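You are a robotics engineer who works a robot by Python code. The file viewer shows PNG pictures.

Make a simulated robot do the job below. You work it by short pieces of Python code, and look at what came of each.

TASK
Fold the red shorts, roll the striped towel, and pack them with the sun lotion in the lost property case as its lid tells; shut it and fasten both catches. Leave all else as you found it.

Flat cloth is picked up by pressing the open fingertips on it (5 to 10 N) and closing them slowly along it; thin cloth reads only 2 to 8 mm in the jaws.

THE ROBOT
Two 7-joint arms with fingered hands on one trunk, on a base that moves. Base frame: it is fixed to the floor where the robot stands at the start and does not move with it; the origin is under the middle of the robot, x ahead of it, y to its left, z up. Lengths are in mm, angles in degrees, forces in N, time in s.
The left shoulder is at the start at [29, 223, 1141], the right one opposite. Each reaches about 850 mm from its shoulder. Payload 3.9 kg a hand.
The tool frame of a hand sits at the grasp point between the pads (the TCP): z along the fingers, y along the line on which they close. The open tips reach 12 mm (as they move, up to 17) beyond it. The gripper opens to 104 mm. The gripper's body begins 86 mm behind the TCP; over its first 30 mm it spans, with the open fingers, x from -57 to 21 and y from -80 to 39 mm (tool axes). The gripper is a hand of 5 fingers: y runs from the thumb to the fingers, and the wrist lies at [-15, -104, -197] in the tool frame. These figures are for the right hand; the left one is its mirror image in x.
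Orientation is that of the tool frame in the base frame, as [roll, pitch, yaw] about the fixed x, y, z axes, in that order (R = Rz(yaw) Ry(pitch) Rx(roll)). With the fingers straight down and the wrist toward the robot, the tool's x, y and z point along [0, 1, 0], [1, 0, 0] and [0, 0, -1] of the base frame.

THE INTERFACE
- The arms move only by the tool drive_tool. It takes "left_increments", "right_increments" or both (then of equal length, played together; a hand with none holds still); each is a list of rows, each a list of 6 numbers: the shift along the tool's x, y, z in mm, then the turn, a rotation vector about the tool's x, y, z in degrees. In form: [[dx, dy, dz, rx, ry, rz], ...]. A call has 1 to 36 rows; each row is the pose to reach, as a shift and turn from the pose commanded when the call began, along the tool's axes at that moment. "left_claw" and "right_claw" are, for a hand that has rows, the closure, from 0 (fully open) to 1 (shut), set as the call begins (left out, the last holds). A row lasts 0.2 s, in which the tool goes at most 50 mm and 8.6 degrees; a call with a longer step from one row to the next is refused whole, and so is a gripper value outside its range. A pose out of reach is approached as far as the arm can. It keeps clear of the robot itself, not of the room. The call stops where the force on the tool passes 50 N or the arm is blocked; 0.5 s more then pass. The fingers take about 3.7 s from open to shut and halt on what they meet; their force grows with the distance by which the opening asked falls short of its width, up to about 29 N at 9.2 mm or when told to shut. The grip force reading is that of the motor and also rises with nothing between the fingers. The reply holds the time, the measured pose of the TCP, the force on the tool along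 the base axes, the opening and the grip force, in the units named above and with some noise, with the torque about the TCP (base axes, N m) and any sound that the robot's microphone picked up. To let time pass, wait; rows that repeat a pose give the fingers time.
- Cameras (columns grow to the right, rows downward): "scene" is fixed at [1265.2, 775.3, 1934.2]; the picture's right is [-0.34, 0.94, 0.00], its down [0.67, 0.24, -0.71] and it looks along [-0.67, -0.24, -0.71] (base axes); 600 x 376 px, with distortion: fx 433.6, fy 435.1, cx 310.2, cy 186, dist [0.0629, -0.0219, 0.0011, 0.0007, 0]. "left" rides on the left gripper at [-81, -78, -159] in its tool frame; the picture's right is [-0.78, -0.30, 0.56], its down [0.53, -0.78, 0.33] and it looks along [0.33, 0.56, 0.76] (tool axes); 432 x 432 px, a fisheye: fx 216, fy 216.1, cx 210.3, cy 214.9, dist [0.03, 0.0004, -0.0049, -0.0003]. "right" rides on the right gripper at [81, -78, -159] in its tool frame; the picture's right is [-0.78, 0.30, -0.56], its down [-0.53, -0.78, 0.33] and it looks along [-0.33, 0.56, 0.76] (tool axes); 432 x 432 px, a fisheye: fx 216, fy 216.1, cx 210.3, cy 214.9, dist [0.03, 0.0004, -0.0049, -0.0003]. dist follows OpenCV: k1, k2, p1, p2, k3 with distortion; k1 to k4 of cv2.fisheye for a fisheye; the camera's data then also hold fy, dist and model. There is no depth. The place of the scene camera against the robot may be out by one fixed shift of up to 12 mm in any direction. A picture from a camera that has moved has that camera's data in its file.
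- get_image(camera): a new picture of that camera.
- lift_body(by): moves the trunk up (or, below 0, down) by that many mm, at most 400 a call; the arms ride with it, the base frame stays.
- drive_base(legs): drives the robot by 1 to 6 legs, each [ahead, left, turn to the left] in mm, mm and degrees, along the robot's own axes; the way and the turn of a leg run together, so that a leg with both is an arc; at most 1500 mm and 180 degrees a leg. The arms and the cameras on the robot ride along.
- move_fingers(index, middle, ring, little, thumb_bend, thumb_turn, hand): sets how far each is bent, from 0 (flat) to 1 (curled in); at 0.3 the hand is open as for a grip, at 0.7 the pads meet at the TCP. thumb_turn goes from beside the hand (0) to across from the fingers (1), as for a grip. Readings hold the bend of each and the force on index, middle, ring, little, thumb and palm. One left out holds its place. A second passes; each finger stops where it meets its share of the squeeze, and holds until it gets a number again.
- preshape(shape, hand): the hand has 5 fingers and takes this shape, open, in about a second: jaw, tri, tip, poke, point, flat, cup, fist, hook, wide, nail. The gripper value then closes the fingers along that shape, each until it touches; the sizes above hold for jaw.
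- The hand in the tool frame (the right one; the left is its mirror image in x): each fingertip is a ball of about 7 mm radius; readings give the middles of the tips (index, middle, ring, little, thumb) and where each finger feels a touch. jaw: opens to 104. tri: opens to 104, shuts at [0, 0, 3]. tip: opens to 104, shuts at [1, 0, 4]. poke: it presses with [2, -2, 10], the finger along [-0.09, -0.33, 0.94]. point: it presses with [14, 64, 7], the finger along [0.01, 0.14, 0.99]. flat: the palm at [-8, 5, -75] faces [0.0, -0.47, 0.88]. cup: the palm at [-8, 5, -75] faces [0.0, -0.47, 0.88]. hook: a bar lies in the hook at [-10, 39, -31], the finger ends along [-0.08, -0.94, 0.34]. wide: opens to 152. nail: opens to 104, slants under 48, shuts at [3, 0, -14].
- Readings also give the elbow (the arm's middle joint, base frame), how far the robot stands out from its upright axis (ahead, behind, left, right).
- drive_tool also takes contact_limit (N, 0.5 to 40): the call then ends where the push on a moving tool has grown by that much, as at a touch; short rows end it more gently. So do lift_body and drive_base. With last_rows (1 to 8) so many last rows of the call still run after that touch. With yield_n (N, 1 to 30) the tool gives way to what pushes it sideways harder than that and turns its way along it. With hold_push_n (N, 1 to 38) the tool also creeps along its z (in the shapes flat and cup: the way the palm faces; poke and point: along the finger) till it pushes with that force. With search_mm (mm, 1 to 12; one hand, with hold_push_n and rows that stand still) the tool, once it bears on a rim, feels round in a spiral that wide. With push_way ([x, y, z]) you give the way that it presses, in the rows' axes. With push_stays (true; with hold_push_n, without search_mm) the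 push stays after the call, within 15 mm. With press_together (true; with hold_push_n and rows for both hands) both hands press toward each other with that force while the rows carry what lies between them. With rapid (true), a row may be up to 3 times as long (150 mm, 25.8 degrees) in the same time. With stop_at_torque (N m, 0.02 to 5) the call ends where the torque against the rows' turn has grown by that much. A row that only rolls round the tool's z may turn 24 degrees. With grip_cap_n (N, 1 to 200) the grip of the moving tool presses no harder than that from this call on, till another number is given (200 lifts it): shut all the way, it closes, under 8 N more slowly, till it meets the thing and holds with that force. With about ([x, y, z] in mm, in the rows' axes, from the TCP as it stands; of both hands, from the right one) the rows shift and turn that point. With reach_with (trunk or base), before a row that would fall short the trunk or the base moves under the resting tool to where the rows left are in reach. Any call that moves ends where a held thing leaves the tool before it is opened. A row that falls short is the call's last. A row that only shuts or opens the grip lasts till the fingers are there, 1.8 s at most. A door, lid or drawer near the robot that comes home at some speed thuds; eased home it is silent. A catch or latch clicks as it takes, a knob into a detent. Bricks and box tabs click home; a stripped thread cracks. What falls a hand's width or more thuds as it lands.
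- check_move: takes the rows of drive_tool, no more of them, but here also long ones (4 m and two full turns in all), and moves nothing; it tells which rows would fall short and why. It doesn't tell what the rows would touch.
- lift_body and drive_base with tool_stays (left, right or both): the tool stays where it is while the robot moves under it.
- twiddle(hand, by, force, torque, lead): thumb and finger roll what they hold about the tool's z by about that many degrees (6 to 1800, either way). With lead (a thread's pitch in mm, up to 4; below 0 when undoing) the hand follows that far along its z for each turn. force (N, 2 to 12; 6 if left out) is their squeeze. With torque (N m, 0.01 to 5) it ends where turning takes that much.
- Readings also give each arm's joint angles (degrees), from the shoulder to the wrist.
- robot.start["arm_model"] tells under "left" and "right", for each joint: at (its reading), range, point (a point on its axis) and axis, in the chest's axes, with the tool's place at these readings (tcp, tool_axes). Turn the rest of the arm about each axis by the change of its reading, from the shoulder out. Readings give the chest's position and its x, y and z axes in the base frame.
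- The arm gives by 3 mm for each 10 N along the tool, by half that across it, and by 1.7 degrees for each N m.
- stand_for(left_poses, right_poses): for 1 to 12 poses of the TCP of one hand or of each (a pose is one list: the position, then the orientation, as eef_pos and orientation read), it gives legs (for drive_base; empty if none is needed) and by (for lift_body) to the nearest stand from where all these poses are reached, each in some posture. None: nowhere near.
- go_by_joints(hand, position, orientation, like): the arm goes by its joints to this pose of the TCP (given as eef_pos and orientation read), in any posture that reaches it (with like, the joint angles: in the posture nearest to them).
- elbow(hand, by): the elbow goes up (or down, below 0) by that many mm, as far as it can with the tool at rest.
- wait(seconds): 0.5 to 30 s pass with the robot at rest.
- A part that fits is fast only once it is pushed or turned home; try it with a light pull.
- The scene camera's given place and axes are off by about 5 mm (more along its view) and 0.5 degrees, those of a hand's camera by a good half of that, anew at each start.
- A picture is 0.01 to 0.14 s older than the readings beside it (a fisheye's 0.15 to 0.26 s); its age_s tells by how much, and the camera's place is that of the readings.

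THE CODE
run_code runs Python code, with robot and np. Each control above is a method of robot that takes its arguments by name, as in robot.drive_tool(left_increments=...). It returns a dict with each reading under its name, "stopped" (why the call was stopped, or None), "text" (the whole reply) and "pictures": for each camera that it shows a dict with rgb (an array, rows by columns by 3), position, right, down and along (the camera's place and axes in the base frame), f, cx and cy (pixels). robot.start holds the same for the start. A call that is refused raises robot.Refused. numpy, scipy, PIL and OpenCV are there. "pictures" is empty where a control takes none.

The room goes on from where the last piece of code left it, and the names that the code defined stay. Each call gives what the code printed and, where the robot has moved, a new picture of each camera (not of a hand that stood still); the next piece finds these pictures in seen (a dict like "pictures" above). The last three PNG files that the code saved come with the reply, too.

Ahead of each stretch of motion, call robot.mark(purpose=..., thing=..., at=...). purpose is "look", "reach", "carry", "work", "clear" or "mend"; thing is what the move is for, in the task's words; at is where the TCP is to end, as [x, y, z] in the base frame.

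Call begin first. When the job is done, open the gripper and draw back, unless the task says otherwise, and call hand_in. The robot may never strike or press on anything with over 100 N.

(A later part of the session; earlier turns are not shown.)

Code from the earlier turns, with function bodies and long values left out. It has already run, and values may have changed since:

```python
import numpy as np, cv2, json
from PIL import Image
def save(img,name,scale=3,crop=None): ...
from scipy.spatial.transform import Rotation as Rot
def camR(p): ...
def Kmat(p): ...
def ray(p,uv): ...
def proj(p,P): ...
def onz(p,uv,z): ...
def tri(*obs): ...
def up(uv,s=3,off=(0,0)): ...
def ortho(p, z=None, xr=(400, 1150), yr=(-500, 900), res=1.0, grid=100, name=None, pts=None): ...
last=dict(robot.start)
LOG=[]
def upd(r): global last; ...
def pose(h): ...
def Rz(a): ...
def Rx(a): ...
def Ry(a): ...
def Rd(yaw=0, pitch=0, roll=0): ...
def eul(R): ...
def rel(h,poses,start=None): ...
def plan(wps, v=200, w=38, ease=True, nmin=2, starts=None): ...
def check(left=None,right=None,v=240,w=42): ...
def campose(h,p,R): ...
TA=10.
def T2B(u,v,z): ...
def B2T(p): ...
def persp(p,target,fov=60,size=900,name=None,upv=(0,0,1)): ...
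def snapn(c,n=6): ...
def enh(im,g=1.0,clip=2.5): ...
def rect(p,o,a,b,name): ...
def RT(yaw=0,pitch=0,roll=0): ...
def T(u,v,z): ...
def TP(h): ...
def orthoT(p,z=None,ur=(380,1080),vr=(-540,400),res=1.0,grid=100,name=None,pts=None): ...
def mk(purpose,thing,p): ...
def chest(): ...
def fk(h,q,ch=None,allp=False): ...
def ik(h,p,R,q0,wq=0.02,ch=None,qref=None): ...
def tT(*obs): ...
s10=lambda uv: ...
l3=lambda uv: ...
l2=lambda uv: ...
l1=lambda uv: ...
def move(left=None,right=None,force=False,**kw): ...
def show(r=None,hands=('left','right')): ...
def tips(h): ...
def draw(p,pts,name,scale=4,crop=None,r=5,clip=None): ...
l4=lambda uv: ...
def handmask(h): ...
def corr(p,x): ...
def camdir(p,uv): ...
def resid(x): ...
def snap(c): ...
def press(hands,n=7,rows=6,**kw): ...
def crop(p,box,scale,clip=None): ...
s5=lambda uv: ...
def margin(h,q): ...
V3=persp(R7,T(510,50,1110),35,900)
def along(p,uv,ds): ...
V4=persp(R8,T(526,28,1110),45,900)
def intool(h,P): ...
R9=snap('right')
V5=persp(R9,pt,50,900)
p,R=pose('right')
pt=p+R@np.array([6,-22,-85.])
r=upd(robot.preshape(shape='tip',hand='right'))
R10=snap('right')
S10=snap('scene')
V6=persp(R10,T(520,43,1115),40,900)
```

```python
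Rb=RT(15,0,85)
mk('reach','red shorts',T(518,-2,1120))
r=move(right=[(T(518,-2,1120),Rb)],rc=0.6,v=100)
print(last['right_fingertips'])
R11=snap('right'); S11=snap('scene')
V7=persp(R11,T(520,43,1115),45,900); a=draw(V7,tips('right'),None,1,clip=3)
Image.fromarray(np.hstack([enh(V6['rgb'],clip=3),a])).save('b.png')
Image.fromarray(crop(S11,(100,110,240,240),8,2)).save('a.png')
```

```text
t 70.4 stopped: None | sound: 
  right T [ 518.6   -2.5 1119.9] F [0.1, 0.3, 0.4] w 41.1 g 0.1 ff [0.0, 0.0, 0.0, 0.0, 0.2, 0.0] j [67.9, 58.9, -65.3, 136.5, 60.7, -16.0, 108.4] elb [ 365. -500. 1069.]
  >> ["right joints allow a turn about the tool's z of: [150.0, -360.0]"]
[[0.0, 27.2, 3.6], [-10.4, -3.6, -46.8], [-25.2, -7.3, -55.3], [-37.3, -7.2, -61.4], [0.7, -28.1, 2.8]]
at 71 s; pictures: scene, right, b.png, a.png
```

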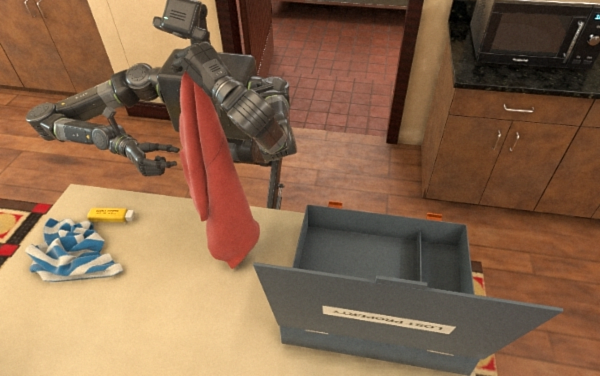

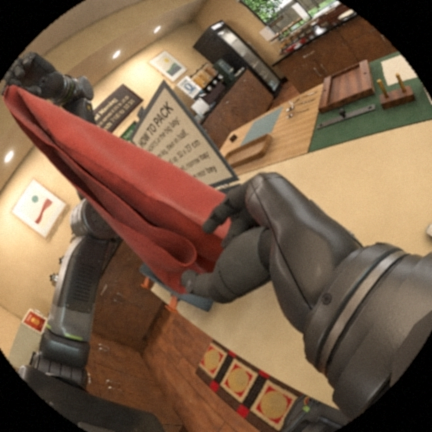

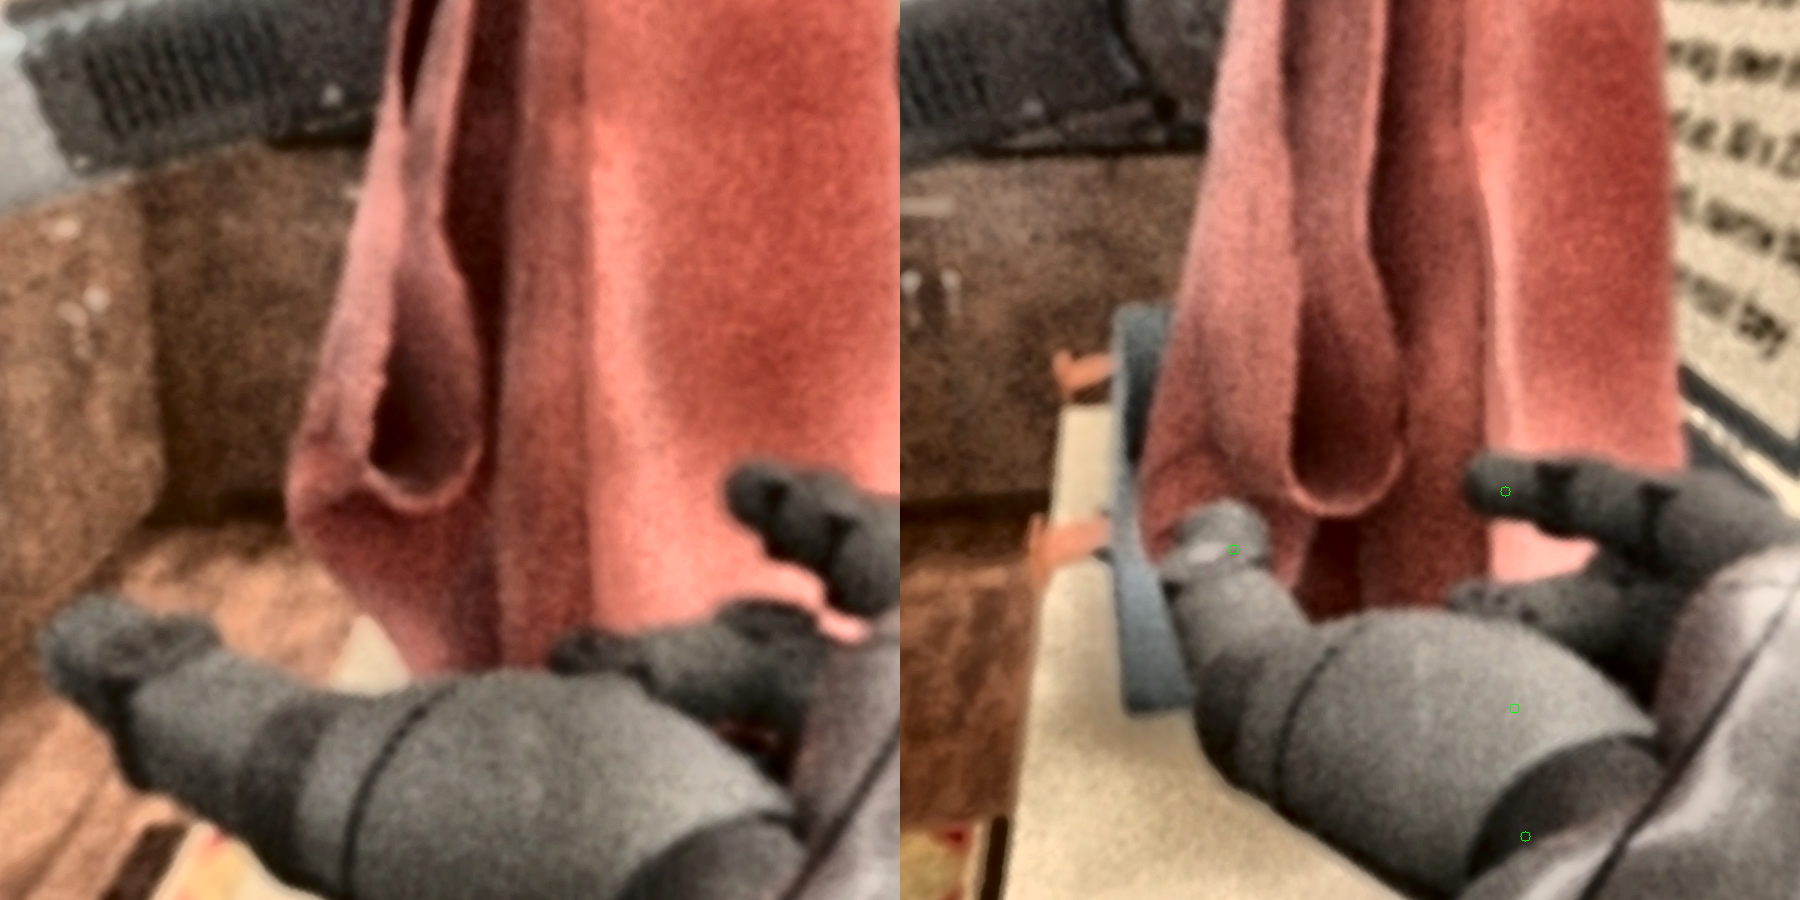

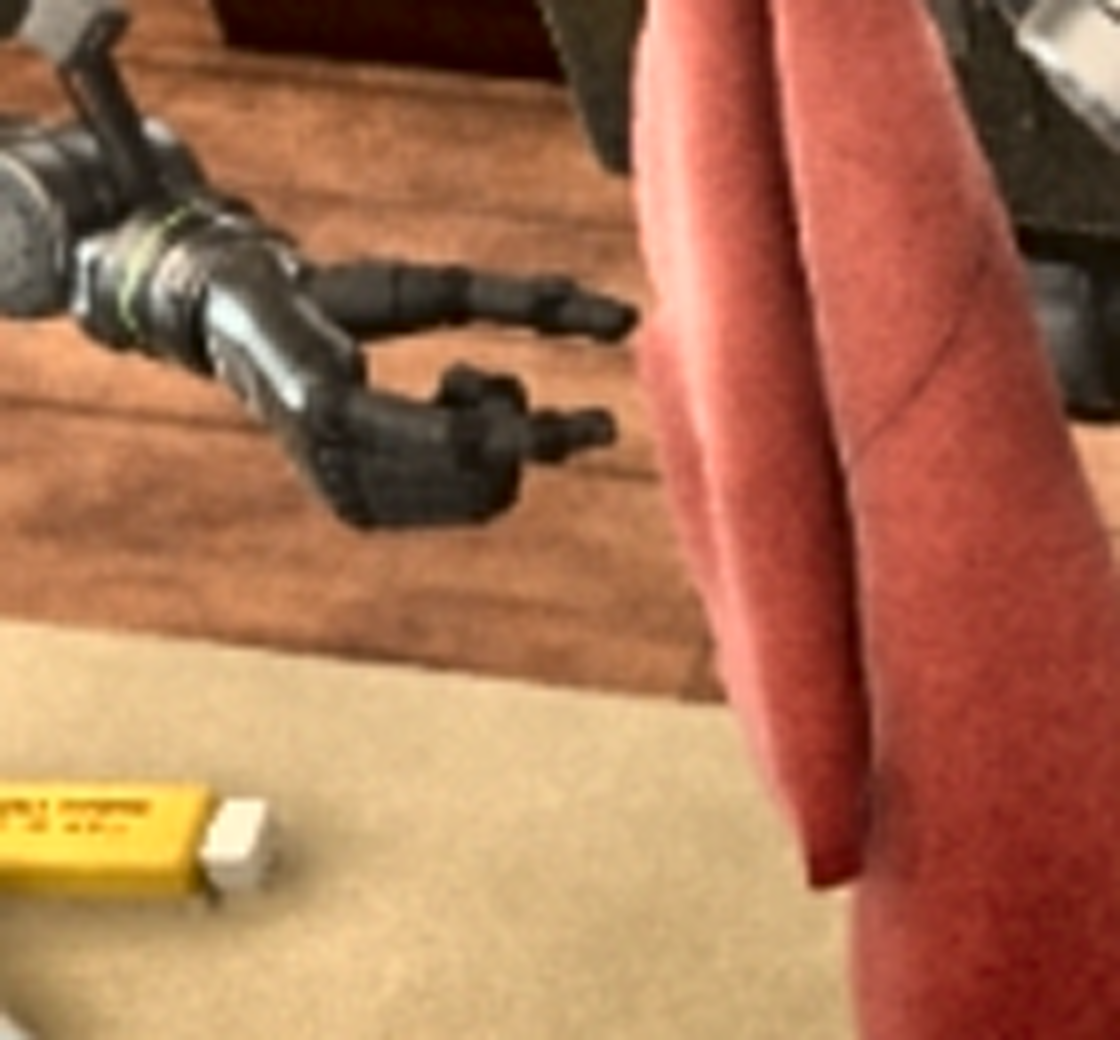

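```python
upd(robot.wait(seconds=4))
ims=[];ss=[];Rs=[];Ss=[]
for i in range(5):
    a=snap('right'); b=snap('scene'); Rs.append(a);Ss.append(b)
    ims.append(enh(persp(a,T(520,43,1115),25,360)['rgb'])); ss.append(crop(b,(160,130,220,230),6,2))
Image.fromarray(np.vstack([np.hstack(ims),np.hstack(ss)])).save('a.png')
```

```text
at 75 s; pictures: scene, a.png
```

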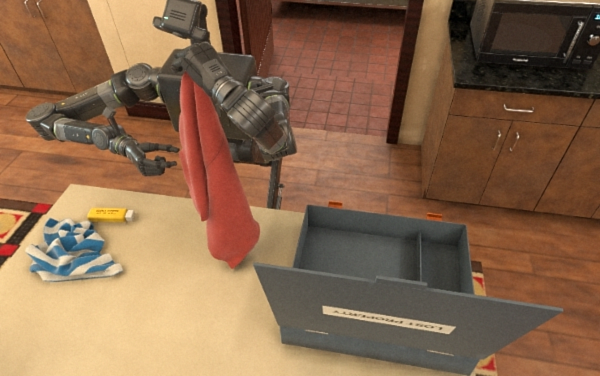

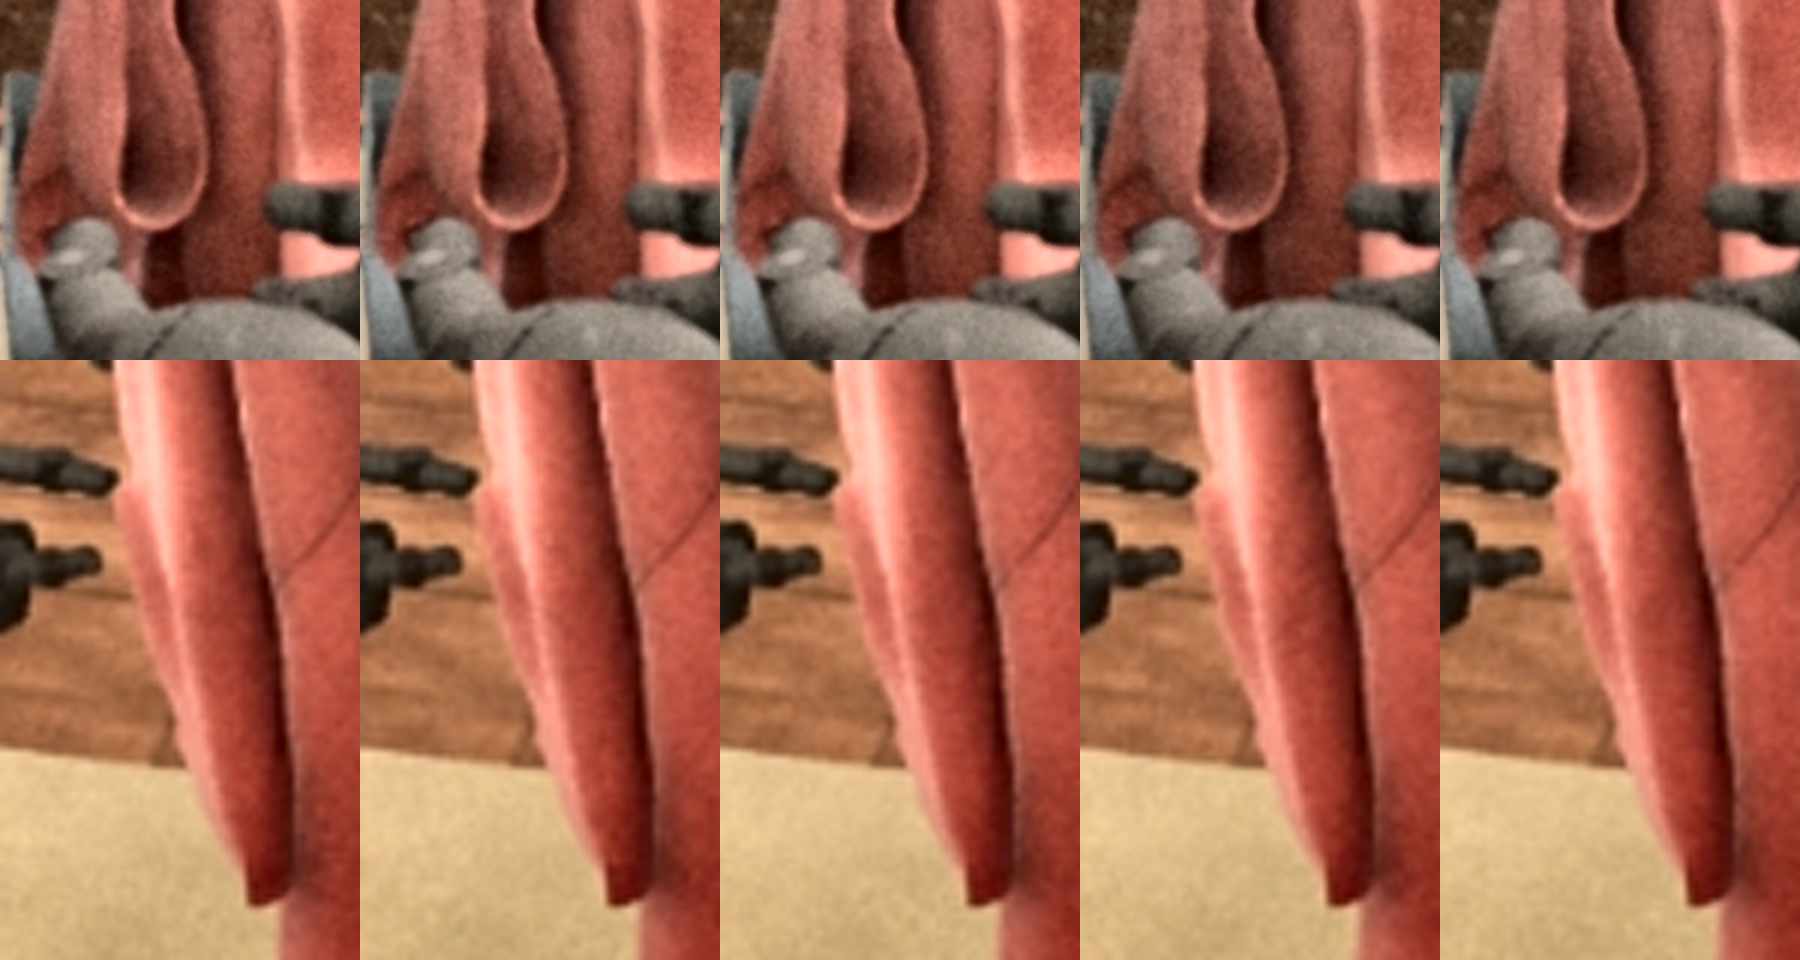

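```python
R12=snapn('right',5)
V8=persp(R12,T(520,43,1115),45,900); draw(V8,tips('right'),'a.png',1,clip=3)
print('V6/V7',tT((V6,(420,505)),(V7,(438,510))))
print('V6 z',B2T(onz(V6,(420,505),1100.8)).round(1),'V7 z',B2T(onz(V7,(438,510),1100.8)).round(1))
print(B2T(R12['position']),[B2T(t).round(1) for t in tips('right')[[0,4]]])
```

```text
V6/V7 (array([ 515.6,   32.3, 1106.3]), [0.3, 0.3])
V6 z [ 513.2   44.7 1100.8] V7 z [ 517.3   42.2 1100.8]
[ 481.29423324 -171.44183018 1210.70067292] [array([ 543.6,    8.3, 1119.8]), array([ 490.4,   -6.8, 1120.5])]
at 75 s; pictures: a.png
```

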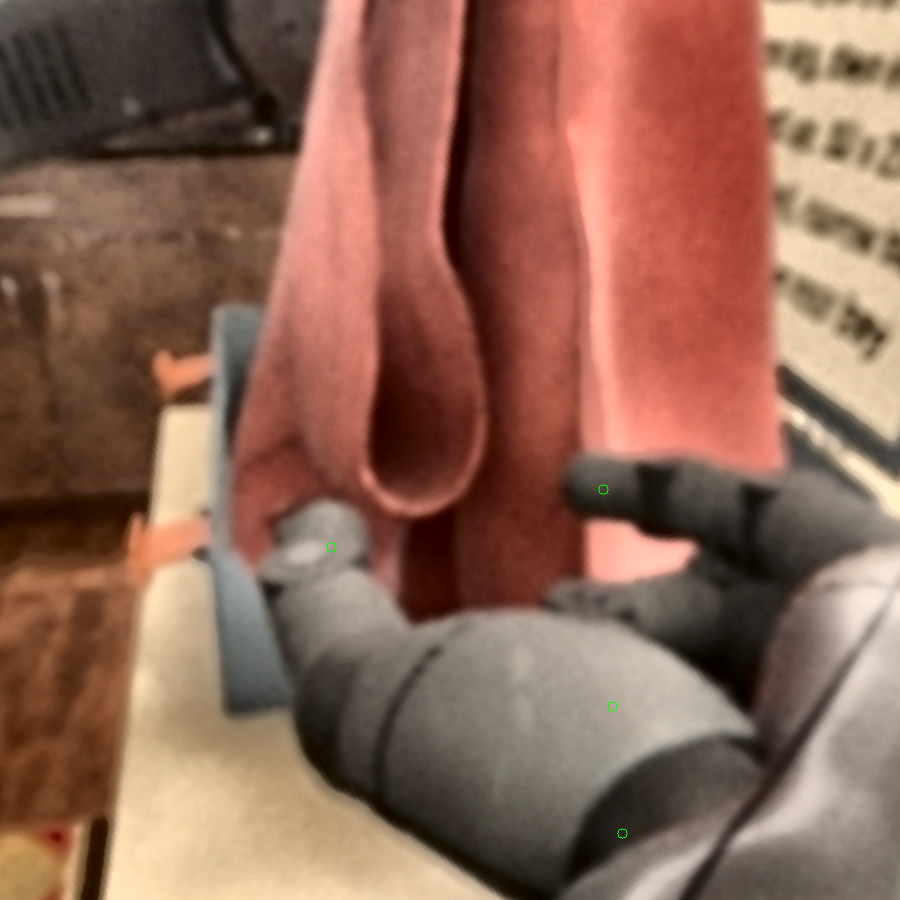

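```python
print('bottom',tT((V6,(420,505)),(V8,(416,510))), B2T(onz(V8,(416,510),1101)).round(1))
def vline(pa,xa,pb,xb,ya,yb):
    o1,d1=ray(pa,(xa,ya)); o2,d2=ray(pb,(xb,yb))
    t=np.linalg.solve(np.array([d1[:2],-d2[:2]]).T,(o2-o1)[:2]); return B2T(o1+t[0]*d1).round(1),B2T(o2+t[1]*d2).round(1)
print('loop L',vline(V6,372,V8,370,430,430))
print('loop R',vline(V6,482,V8,485,420,420))
print('gap edge',vline(V6,500,V8,458,560,560))
print('front edge',vline(V6,590,V8,586,400,400))
print('band line left',vline(V6,325,V8,300,440,440))
print('far edge',vline(V6,905,V8,778,400,400))
```

```text
bottom (array([ 512.9,   45.9, 1099.8]), [0.4, 0.4]) [ 512.4   42.7 1101. ]
loop L (array([ 502.9,   44.7, 1117.7]), array([ 502.9,   44.7, 1120.2]))
loop R (array([ 527.3,   40.3, 1123.1]), array([ 527.3,   40.3, 1122.5]))
gap edge (array([ 527.5,   72.3, 1074.7]), array([ 527.5,   72.3, 1070.3]))
front edge (array([ 549.3,   39.2, 1129.2]), array([ 549.3,   39.2, 1126.1]))
band line left (array([ 488.2,   59.3, 1108.7]), array([ 488.2,   59.3, 1112.8]))
far edge (array([ 619.2,   86. , 1116.9]), array([ 619.2,   86. , 1103.5]))
at 75 s; pictures: none, as the robot has not moved
```

```python
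def onplane_tool(V,uv,p,R,x=0):
    o,d=ray(V,uv); o=R.T@(o-p); d=R.T@d; return (o+d*(x-o[0])/d[0]).round(1)
p,R=pose('right')
print('now',[onplane_tool(V8,uv,p,R) for uv in [(595,483),(655,492),(755,520),(880,570)]])
rr=[l for l in LOG if l.get('time_s')==66.8][0]
p6=np.array(rr['right_eef_pos']);R6_=Rot.from_euler('xyz',rr['right_orientation'],degrees=True).as_matrix()
Vo=persp(R10,p6+R6_@np.array([0,55,-25]),40,700); 
draw(Vo,[p6+R6_@np.array([0,y,z]) for y in (40,50,60,70) for z in (0,-20,-40,-60)],'a.png',1,clip=3);
```

```text
now [array([ 0. , 27.8,  7.3]), array([ 0. , 34.9, -2.5]), array([  0. ,  42.1, -22.5]), array([  0. ,  45.6, -48. ])]
at 75 s; pictures: a.png
```

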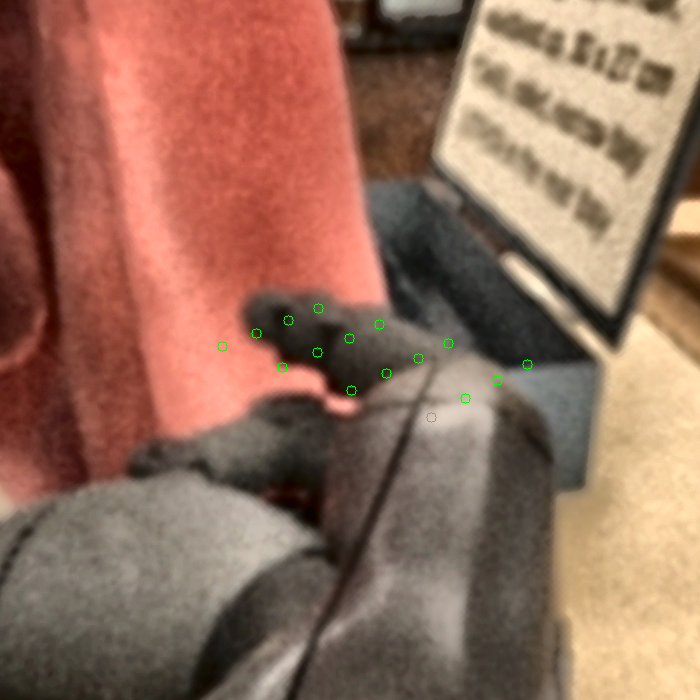

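```python
Rb=RT(15,0,85)
mk('reach','red shorts',T(488,46,1117))
r=move(right=[(T(509,2,1118),Rb),(T(499,26,1117),Rb),(T(488,46,1117),Rb)],rc=0.37,v=32)
print(last['right_fingertips'],[B2T(t).round(1) for t in tips('right')[[0,4]]])
R13=snap('right'); S13=snap('scene')
V9=persp(R13,T(515,50,1115),50,900); draw(V9,[T(503,45,1120),T(527,40,1122),T(513,44,1100),T(549,39,1127)],'b.png',1,clip=3);
Image.fromarray(crop(S13,(100,110,240,240),8,2)).save('a.png')
```

```text
t 77.9 stopped: None | sound: 
  right T [ 488.    46.4 1116.5] F [0.0, 0.2, 0.2] w 63.3 g 0.1 ff [0.0, 0.0, 0.0, 0.1, 0.0, 0.0] j [58.1, 45.6, -57.0, 141.2, 42.3, -31.6, 120.2] elb [ 398. -452. 1010.]
  >> ["right joints allow a turn about the tool's z of: [150.0, -360.0]"]
[[0.3, 38.6, 4.1], [-10.4, -3.6, -46.8], [-25.2, -7.3, -55.3], [-37.3, -7.2, -61.4], [0.0, -39.8, 3.2]] [array([ 524.2,   60.4, 1116.4]), array([ 448.7,   39.1, 1116.2])]
at 78 s; pictures: scene, right, b.png, a.png
```

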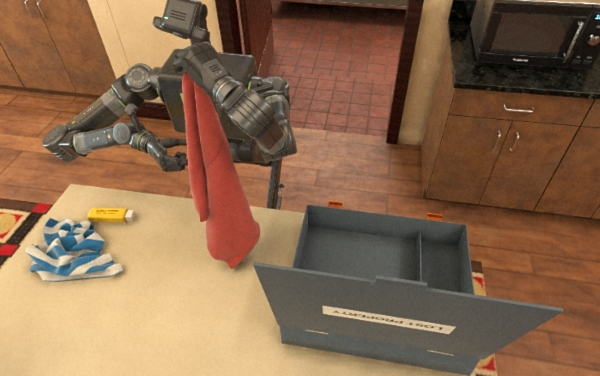

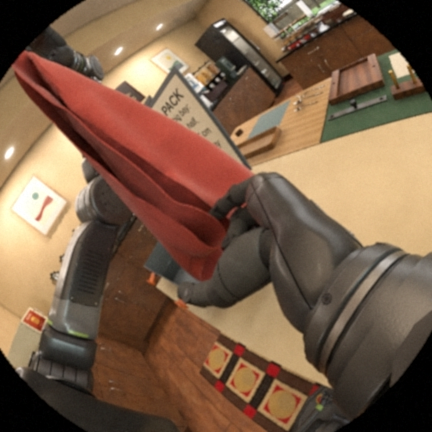

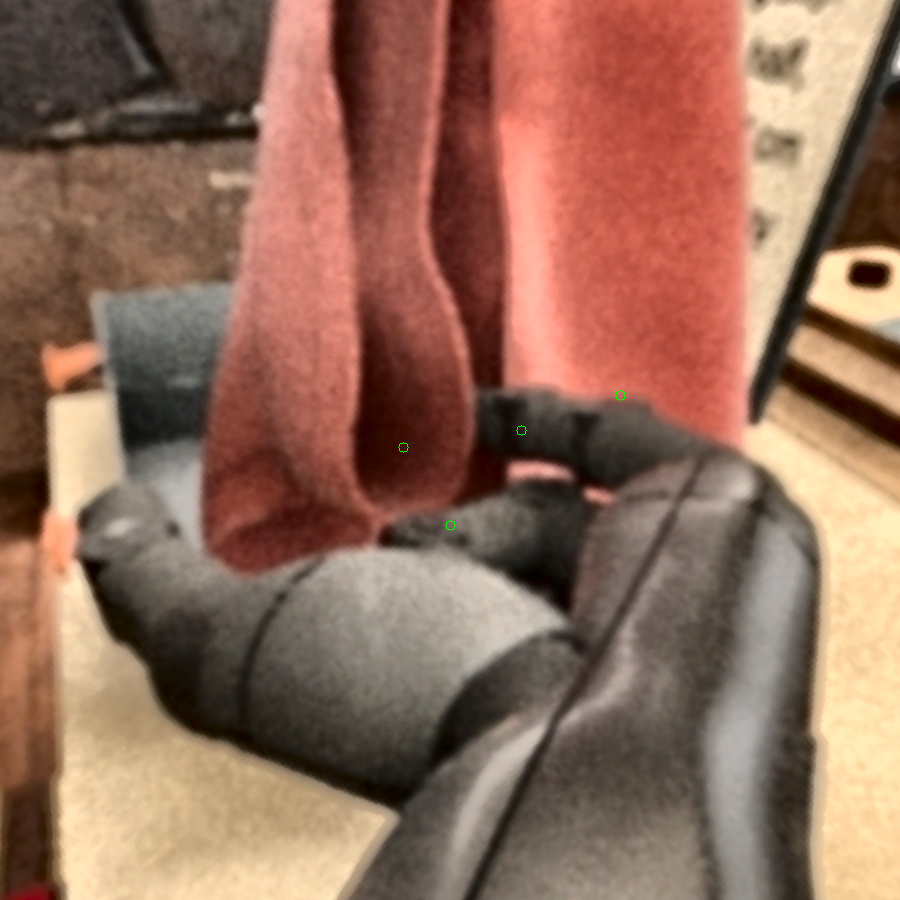

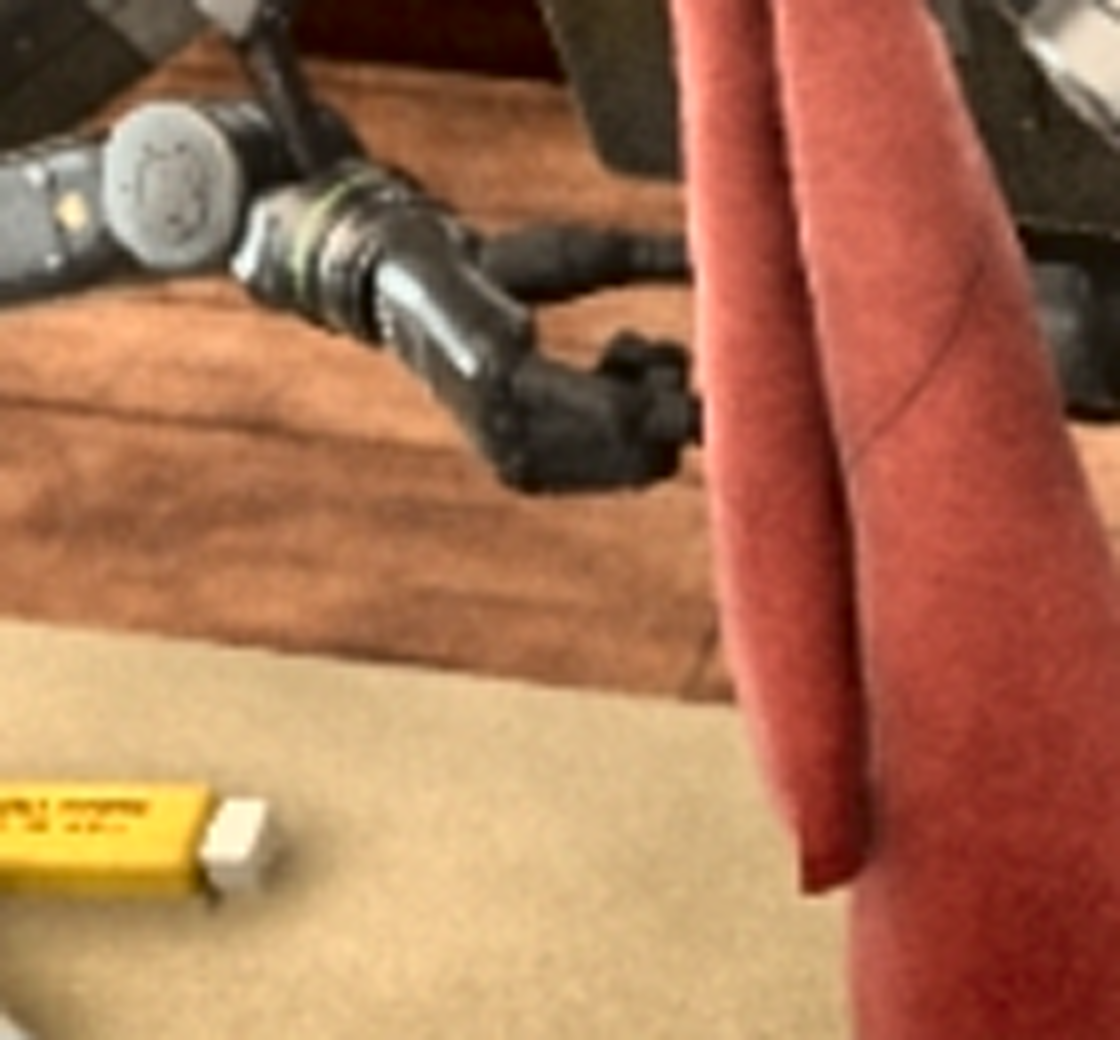

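```python
p,R=pose('right')
mk('work','red shorts',p+R@np.array([0,7,4.]))
rows=[[0,7*min(1,(i+1)/11),4*min(1,(i+1)/11),0,0,0] for i in range(14)]
r=upd(robot.drive_tool(right_increments=rows,right_claw=1.0)); show(r,['right']); print(last['right_fingertips'])
R14=snap('right')
V10=persp(R14,pose('right')[0],50,900); draw(V10,tips('right')[[0,4]],'b.png',1,clip=3);
```

```text
t 83.7 stopped: None | sound: 
  right T [ 493.6   52.5 1116.9] F [-0.1, 0.0, -0.1] w 0.0 g 29.0 ff [0.0, 0.1, 0.1, 0.0, 0.0, 0.0] j [58.6, 44.0, -57.4, 139.9, 42.2, -32.0, 119.8] elb [ 404. -445. 1008.]
  >> ["right joints allow a turn about the tool's z of: [150.0, -360.0]"]
[[1.1, 5.6, 3.5], [-9.2, -2.0, -58.9], [-25.2, -3.9, -65.6], [-36.8, -5.4, -71.5], [-1.0, -7.2, 3.1]]
at 84 s; pictures: scene, right, b.png
```

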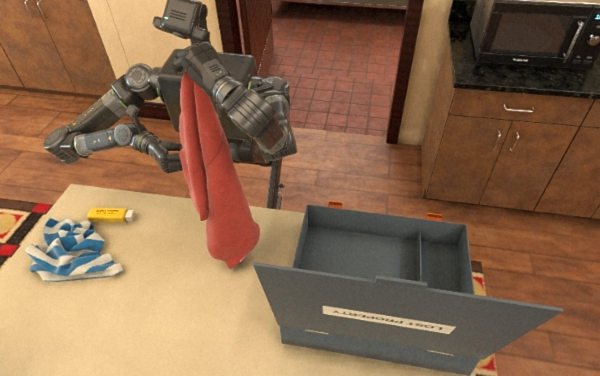

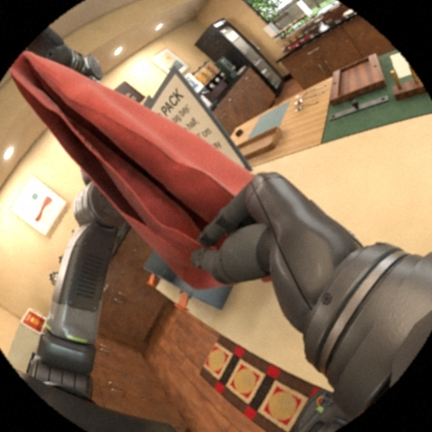

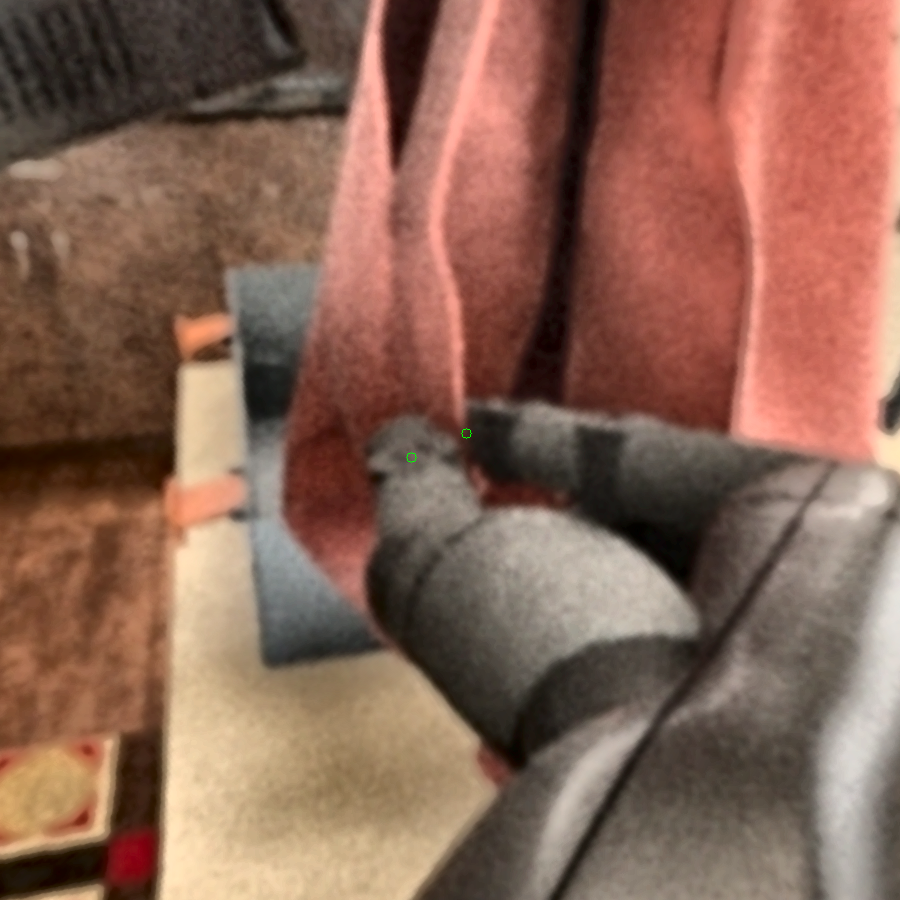

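```python
lw=[(T(630,170,1455),RT(-80,58,-8)),(T(720,220,1370),RT(-25,50,-25))]
rw=[(T(600,-60,1290),RT(22,22,58)),(T(720,-120,1370),RT(25,50,25))]
for h,w in (('left',lw),('right',rw)):
    q=last[h+'_joint angles']
    for p,R in w:
        q,e1,e2=ik(h,p,R,q); print(h,q,e1,e2)
mk('work','red shorts',rw[-1][0])
r=move(left=lw,right=rw,v=130,w=30,hold=3)
S15=snap('scene'); Image.fromarray(crop(S15,(20,20,320,340),4,2)).save('a.png')
```

```text
left [102.3  34.6 -23.4  65.4 122.9 -77.6 -16.1] 0.0 0.0
left [ 88.8  45.4 -24.8  97.4  66.4 -67.7  38.8] 0.0 0.0
right [ 92.6  48.  -43.2 117.5  82.8 -62.1  86.8] 0.0 0.0
right [104.3  43.5 -52.  101.5  59.2 -58.6  61.2] 0.0 0.0
t 89.8 stopped: None | sound: 
  left T [ 720.4  219.8 1370.6] F [0.0, -0.3, -1.5] w 0.0 g 28.9 ff [0.0, 0.1, 0.0, 0.0, 0.1, 0.0] j [99.8, 55.3, -44.6, 97.3, 74.7, -55.6, 43.4] elb [ 394.  479. 1176.]
  right T [ 719.5 -121.3 1368.8] F [0.0, 0.3, -1.1] w 0.0 g 29.1 ff [0.0, 0.0, 0.1, 0.1, 0.1, 0.0] j [110.2, 46.4, -60.5, 101.8, 61.2, -54.3, 64.9] elb [ 422. -454. 1219.]
  >> ["left joints allow a turn about the tool's z of: [120.0, -150.0]", "right joints allow a turn about the tool's z of: [160.0, -140.0]"]
at 90 s; pictures: scene, right, left, a.png
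```

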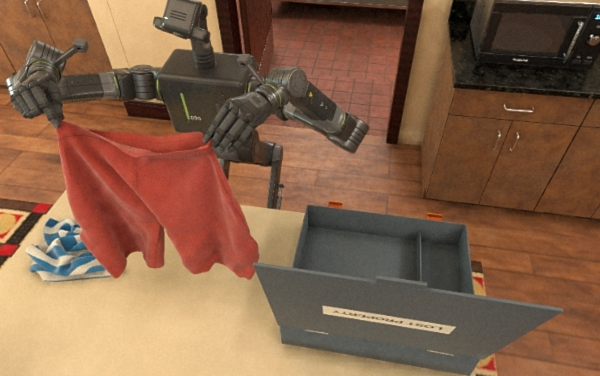

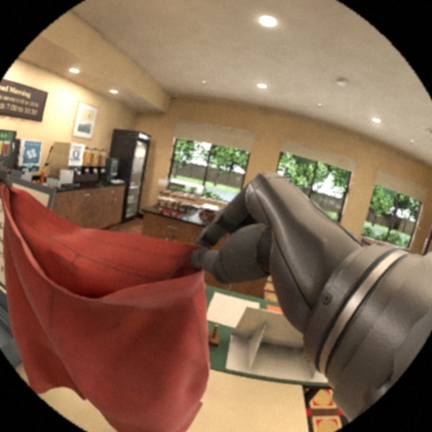

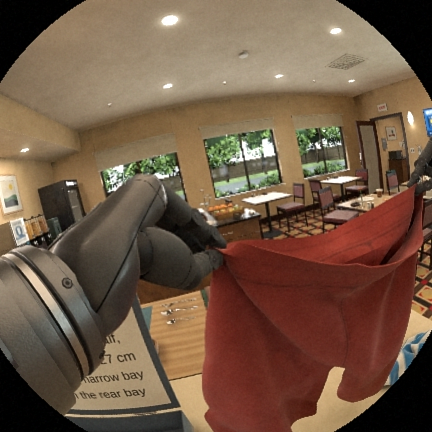

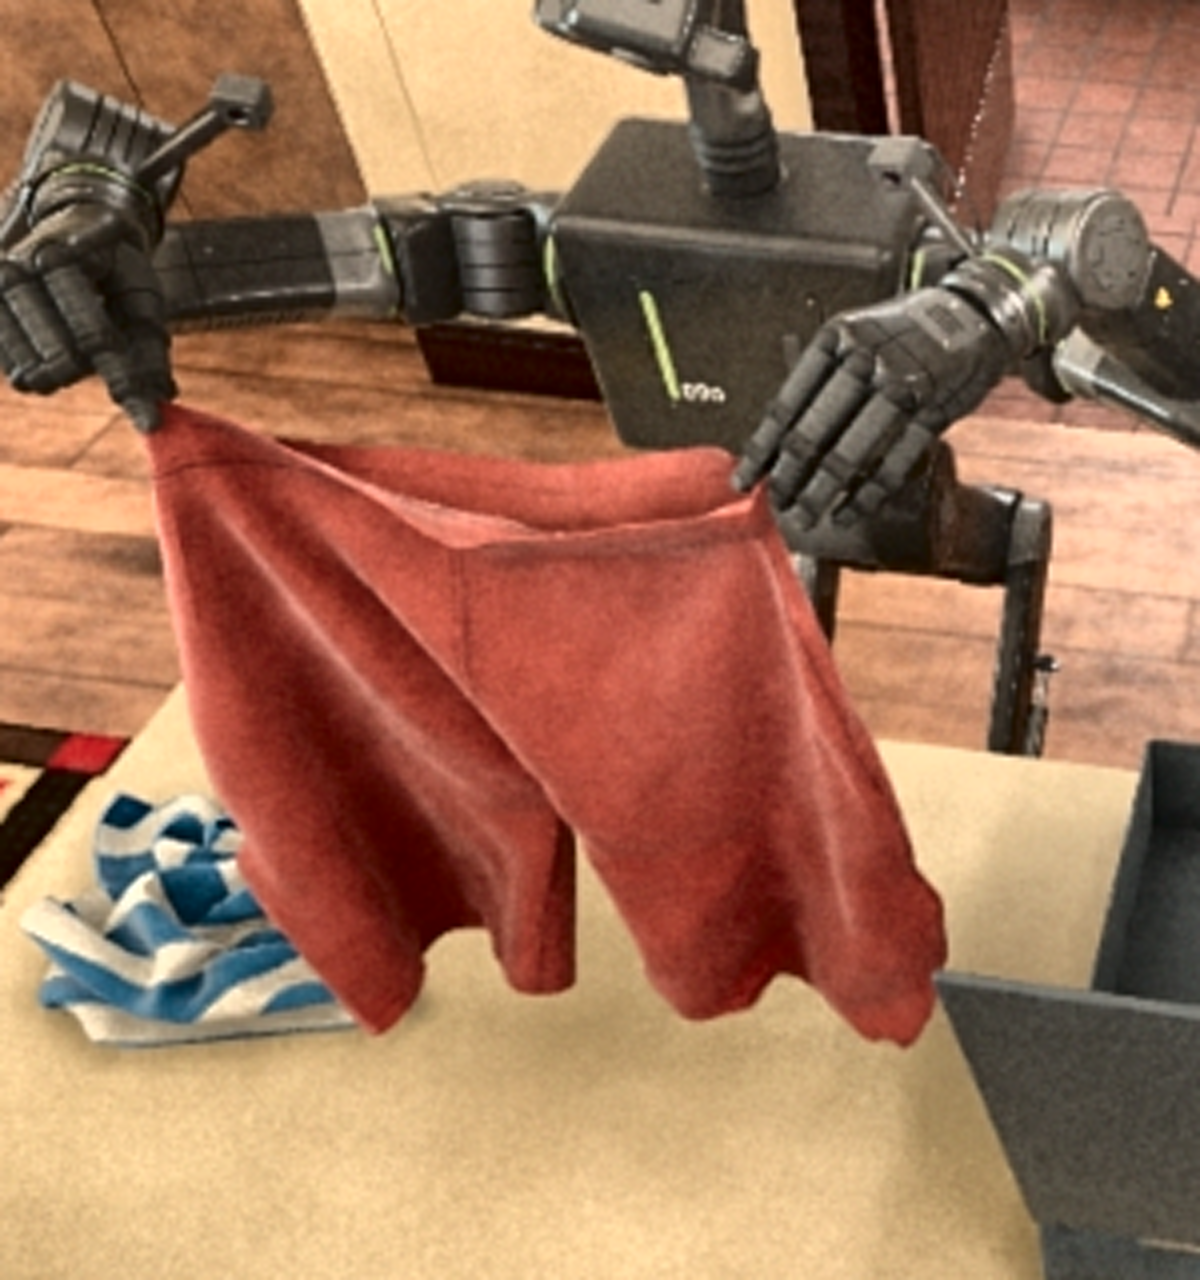

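```python
S15=snap('scene'); L15=snap('left'); R15=snap('right')
def frontT(p,u,vr=(-300,400),zr=(780,1420),res=1.,grid=50):
    vs=np.arange(vr[1],vr[0],-res); zs=np.arange(zr[1],zr[0],-res)
    Z,Vv=np.meshgrid(zs,vs,indexing='ij')
    P=np.stack([np.full_like(Z,u),Vv,Z],-1)@Rz(TA).T
    uv=proj(p,P).astype(np.float32); im=cv2.remap(p['rgb'],uv[...,0],uv[...,1],cv2.INTER_CUBIC)
    for z in range(int(np.ceil(zr[0]/grid))*grid,zr[1],grid): 
        r_=int((zr[1]-z)/res); im[r_]=im[r_]*.7; cv2.putText(im,str(z),(2,r_-2),0,.45,(0,0,255),1)
    for v in range(int(np.ceil(vr[0]/grid))*grid,vr[1],grid): 
        c_=int((vr[1]-v)/res); im[:,min(c_,im.shape[1]-1)]=im[:,min(c_,im.shape[1]-1)]*.7; cv2.putText(im,str(v),(c_+2,12),0,.45,(0,0,255),1)
    return im
Image.fromarray(np.hstack([frontT(p,720) for p in (S15,L15,R15)])).save('a.png')
```

```text
at 93 s; pictures: none, as the robot has not moved
```

View /workdir/runs/start0/a.png

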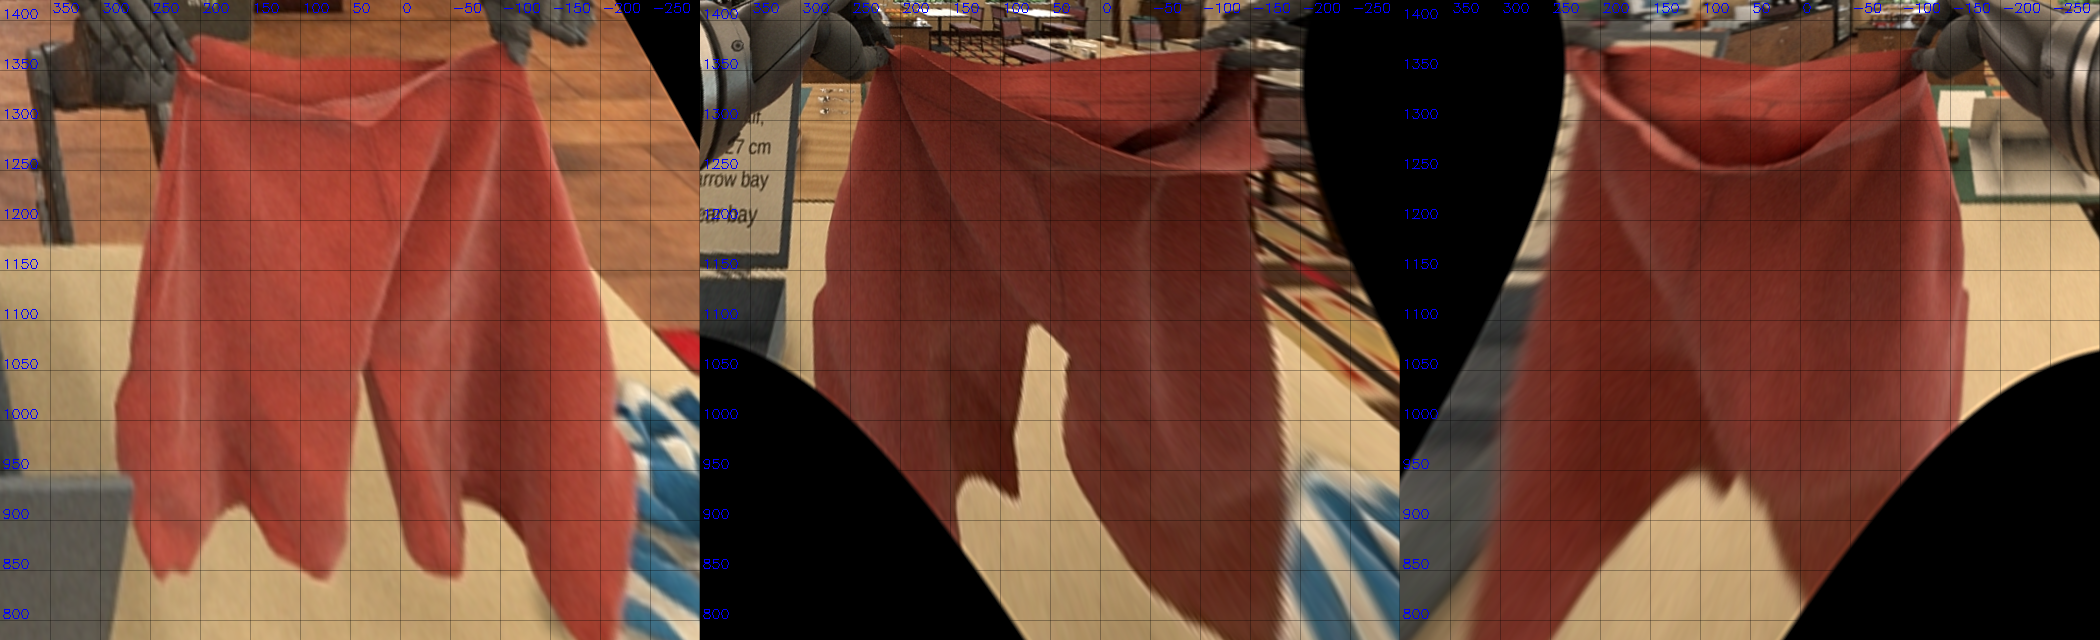

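```python
vc=45; hw=180
def two(u,z,yaw,pit,rol,vc=vc,hw=hw): return (T(u,vc+hw,z),RT(-yaw,pit,-rol)),(T(u,vc-hw,z),RT(yaw,pit,rol))
W=[two(960,1345,15,62,20),two(850,1215,20,55,20),two(560,925,38,38,15),two(475,845,45,30,10),two(445,822,45,28,8)]
for i,h in enumerate(('left','right')):
    q=last[h+'_joint angles']
    for w in W:
        q,e1,e2=ik(h,*w[i],q); P,R,pts=fk(h,q,allp=True); print(h,q,e1,e2,B2T(pts[3]).round(),B2T(pts[5]).round())
check(left=[w[0] for w in W],right=[w[1] for w in W]);
```

```text
left [100.   27.4 -54.1  49.3  54.3 -24.4  30.7] 0.0 0.0 [ 494.  355. 1185.] [ 748.  296. 1340.]
left [ 78.4  49.6 -49.2  90.4  47.7 -30.5  47.1] 0.0 0.0 [ 419.  458. 1094.] [ 650.  323. 1236.]
left [ 54.5  92.5 -81.4 129.5  68.1   9.7  17.8] 0.0 0.0 [ 206.  548. 1139.] [ 423.  381. 1009.]
left [ 44.4  95.  -88.1 131.4  51.5  13.9  15.8] 0.0 0.0 [ 195.  548. 1147.] [366. 383. 959.]
left [ 43.9  95.6 -94.8 133.   63.5  15.7  -3.3] 0.0 0.0 [ 191.  548. 1149.] [337. 379. 944.]
right [104.   20.5 -66.4  51.   34.2 -25.3  60.6] 0.0 0.0 [ 504. -325. 1206.] [ 748. -207. 1340.]
right [ 87.   41.6 -63.   93.1  27.1 -35.7  72.2] 0.0 0.0 [ 452. -432. 1121.] [ 650. -233. 1236.]
right [ 38.3  75.5 -62.5 136.9  -9.1 -18.7  90.2] 0.0 0.0 [ 260. -540. 1066.] [ 423. -291. 1009.]
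right [ 25.2  78.4 -67.  139.3 -24.  -15.5  87.4] 0.0 0.0 [ 234. -544. 1067.] [ 366. -294.  959.]
right [ 18.5  78.3 -67.8 140.8 -33.  -19.1  88.7] 0.0 0.0 [ 225. -544. 1062.] [ 337. -289.  944.]
every row is in reach
left fingertips at the last pose, as now bent (base frame): [[401.0, 287.0, 821.0], [402.0, 307.0, 817.0], [415.0, 319.0, 817.0], [421.0, 336.0, 827.0], [396.0, 300.0, 818.0]]
right fingertips at the last pose, as now bent (base frame): [[466.0, -50.0, 821.0], [459.0, -89.0, 871.0], [470.0, -102.0, 873.0], [479.0, -112.0, 876.0], [461.0, -59.0, 816.0]]
at 93 s; pictures: scene
```

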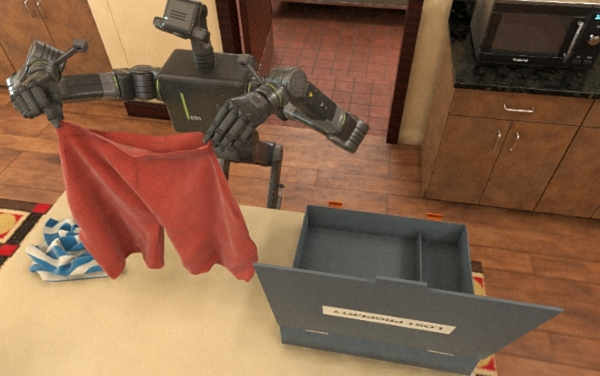

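```python
mk('work','red shorts',W[0][1][0])
r=move(left=[W[0][0]],right=[W[0][1]],v=130,hold=3)
S16=snap('scene'); Image.fromarray(crop(S16,(0,60,300,376),4,2)).save('a.png')
```

```text
t 96.3 stopped: None | sound: 
  left T [ 959.7  225.2 1344.9] F [0.0, -1.4, -1.4] w 0.0 g 28.7 ff [0.1, 0.1, 0.1, 0.1, 0.0, 0.0] j [99.3, 27.9, -52.8, 50.8, 52.5, -25.2, 31.6] elb [ 492.  356. 1183.]
  right T [ 960.5 -133.7 1346.4] F [0.1, 0.7, -1.0] w 0.0 g 29.1 ff [0.1, 0.0, 0.0, 0.0, 0.0, 0.1] j [103.9, 20.3, -65.5, 51.6, 33.8, -25.9, 60.1] elb [ 503. -326. 1206.]
  >> ["left joints allow a turn about the tool's z of: [0.0, -70.0]", "right joints allow a turn about the tool's z of: [70.0, -10.0]"]
at 97 s; pictures: scene, right, left, a.png
```

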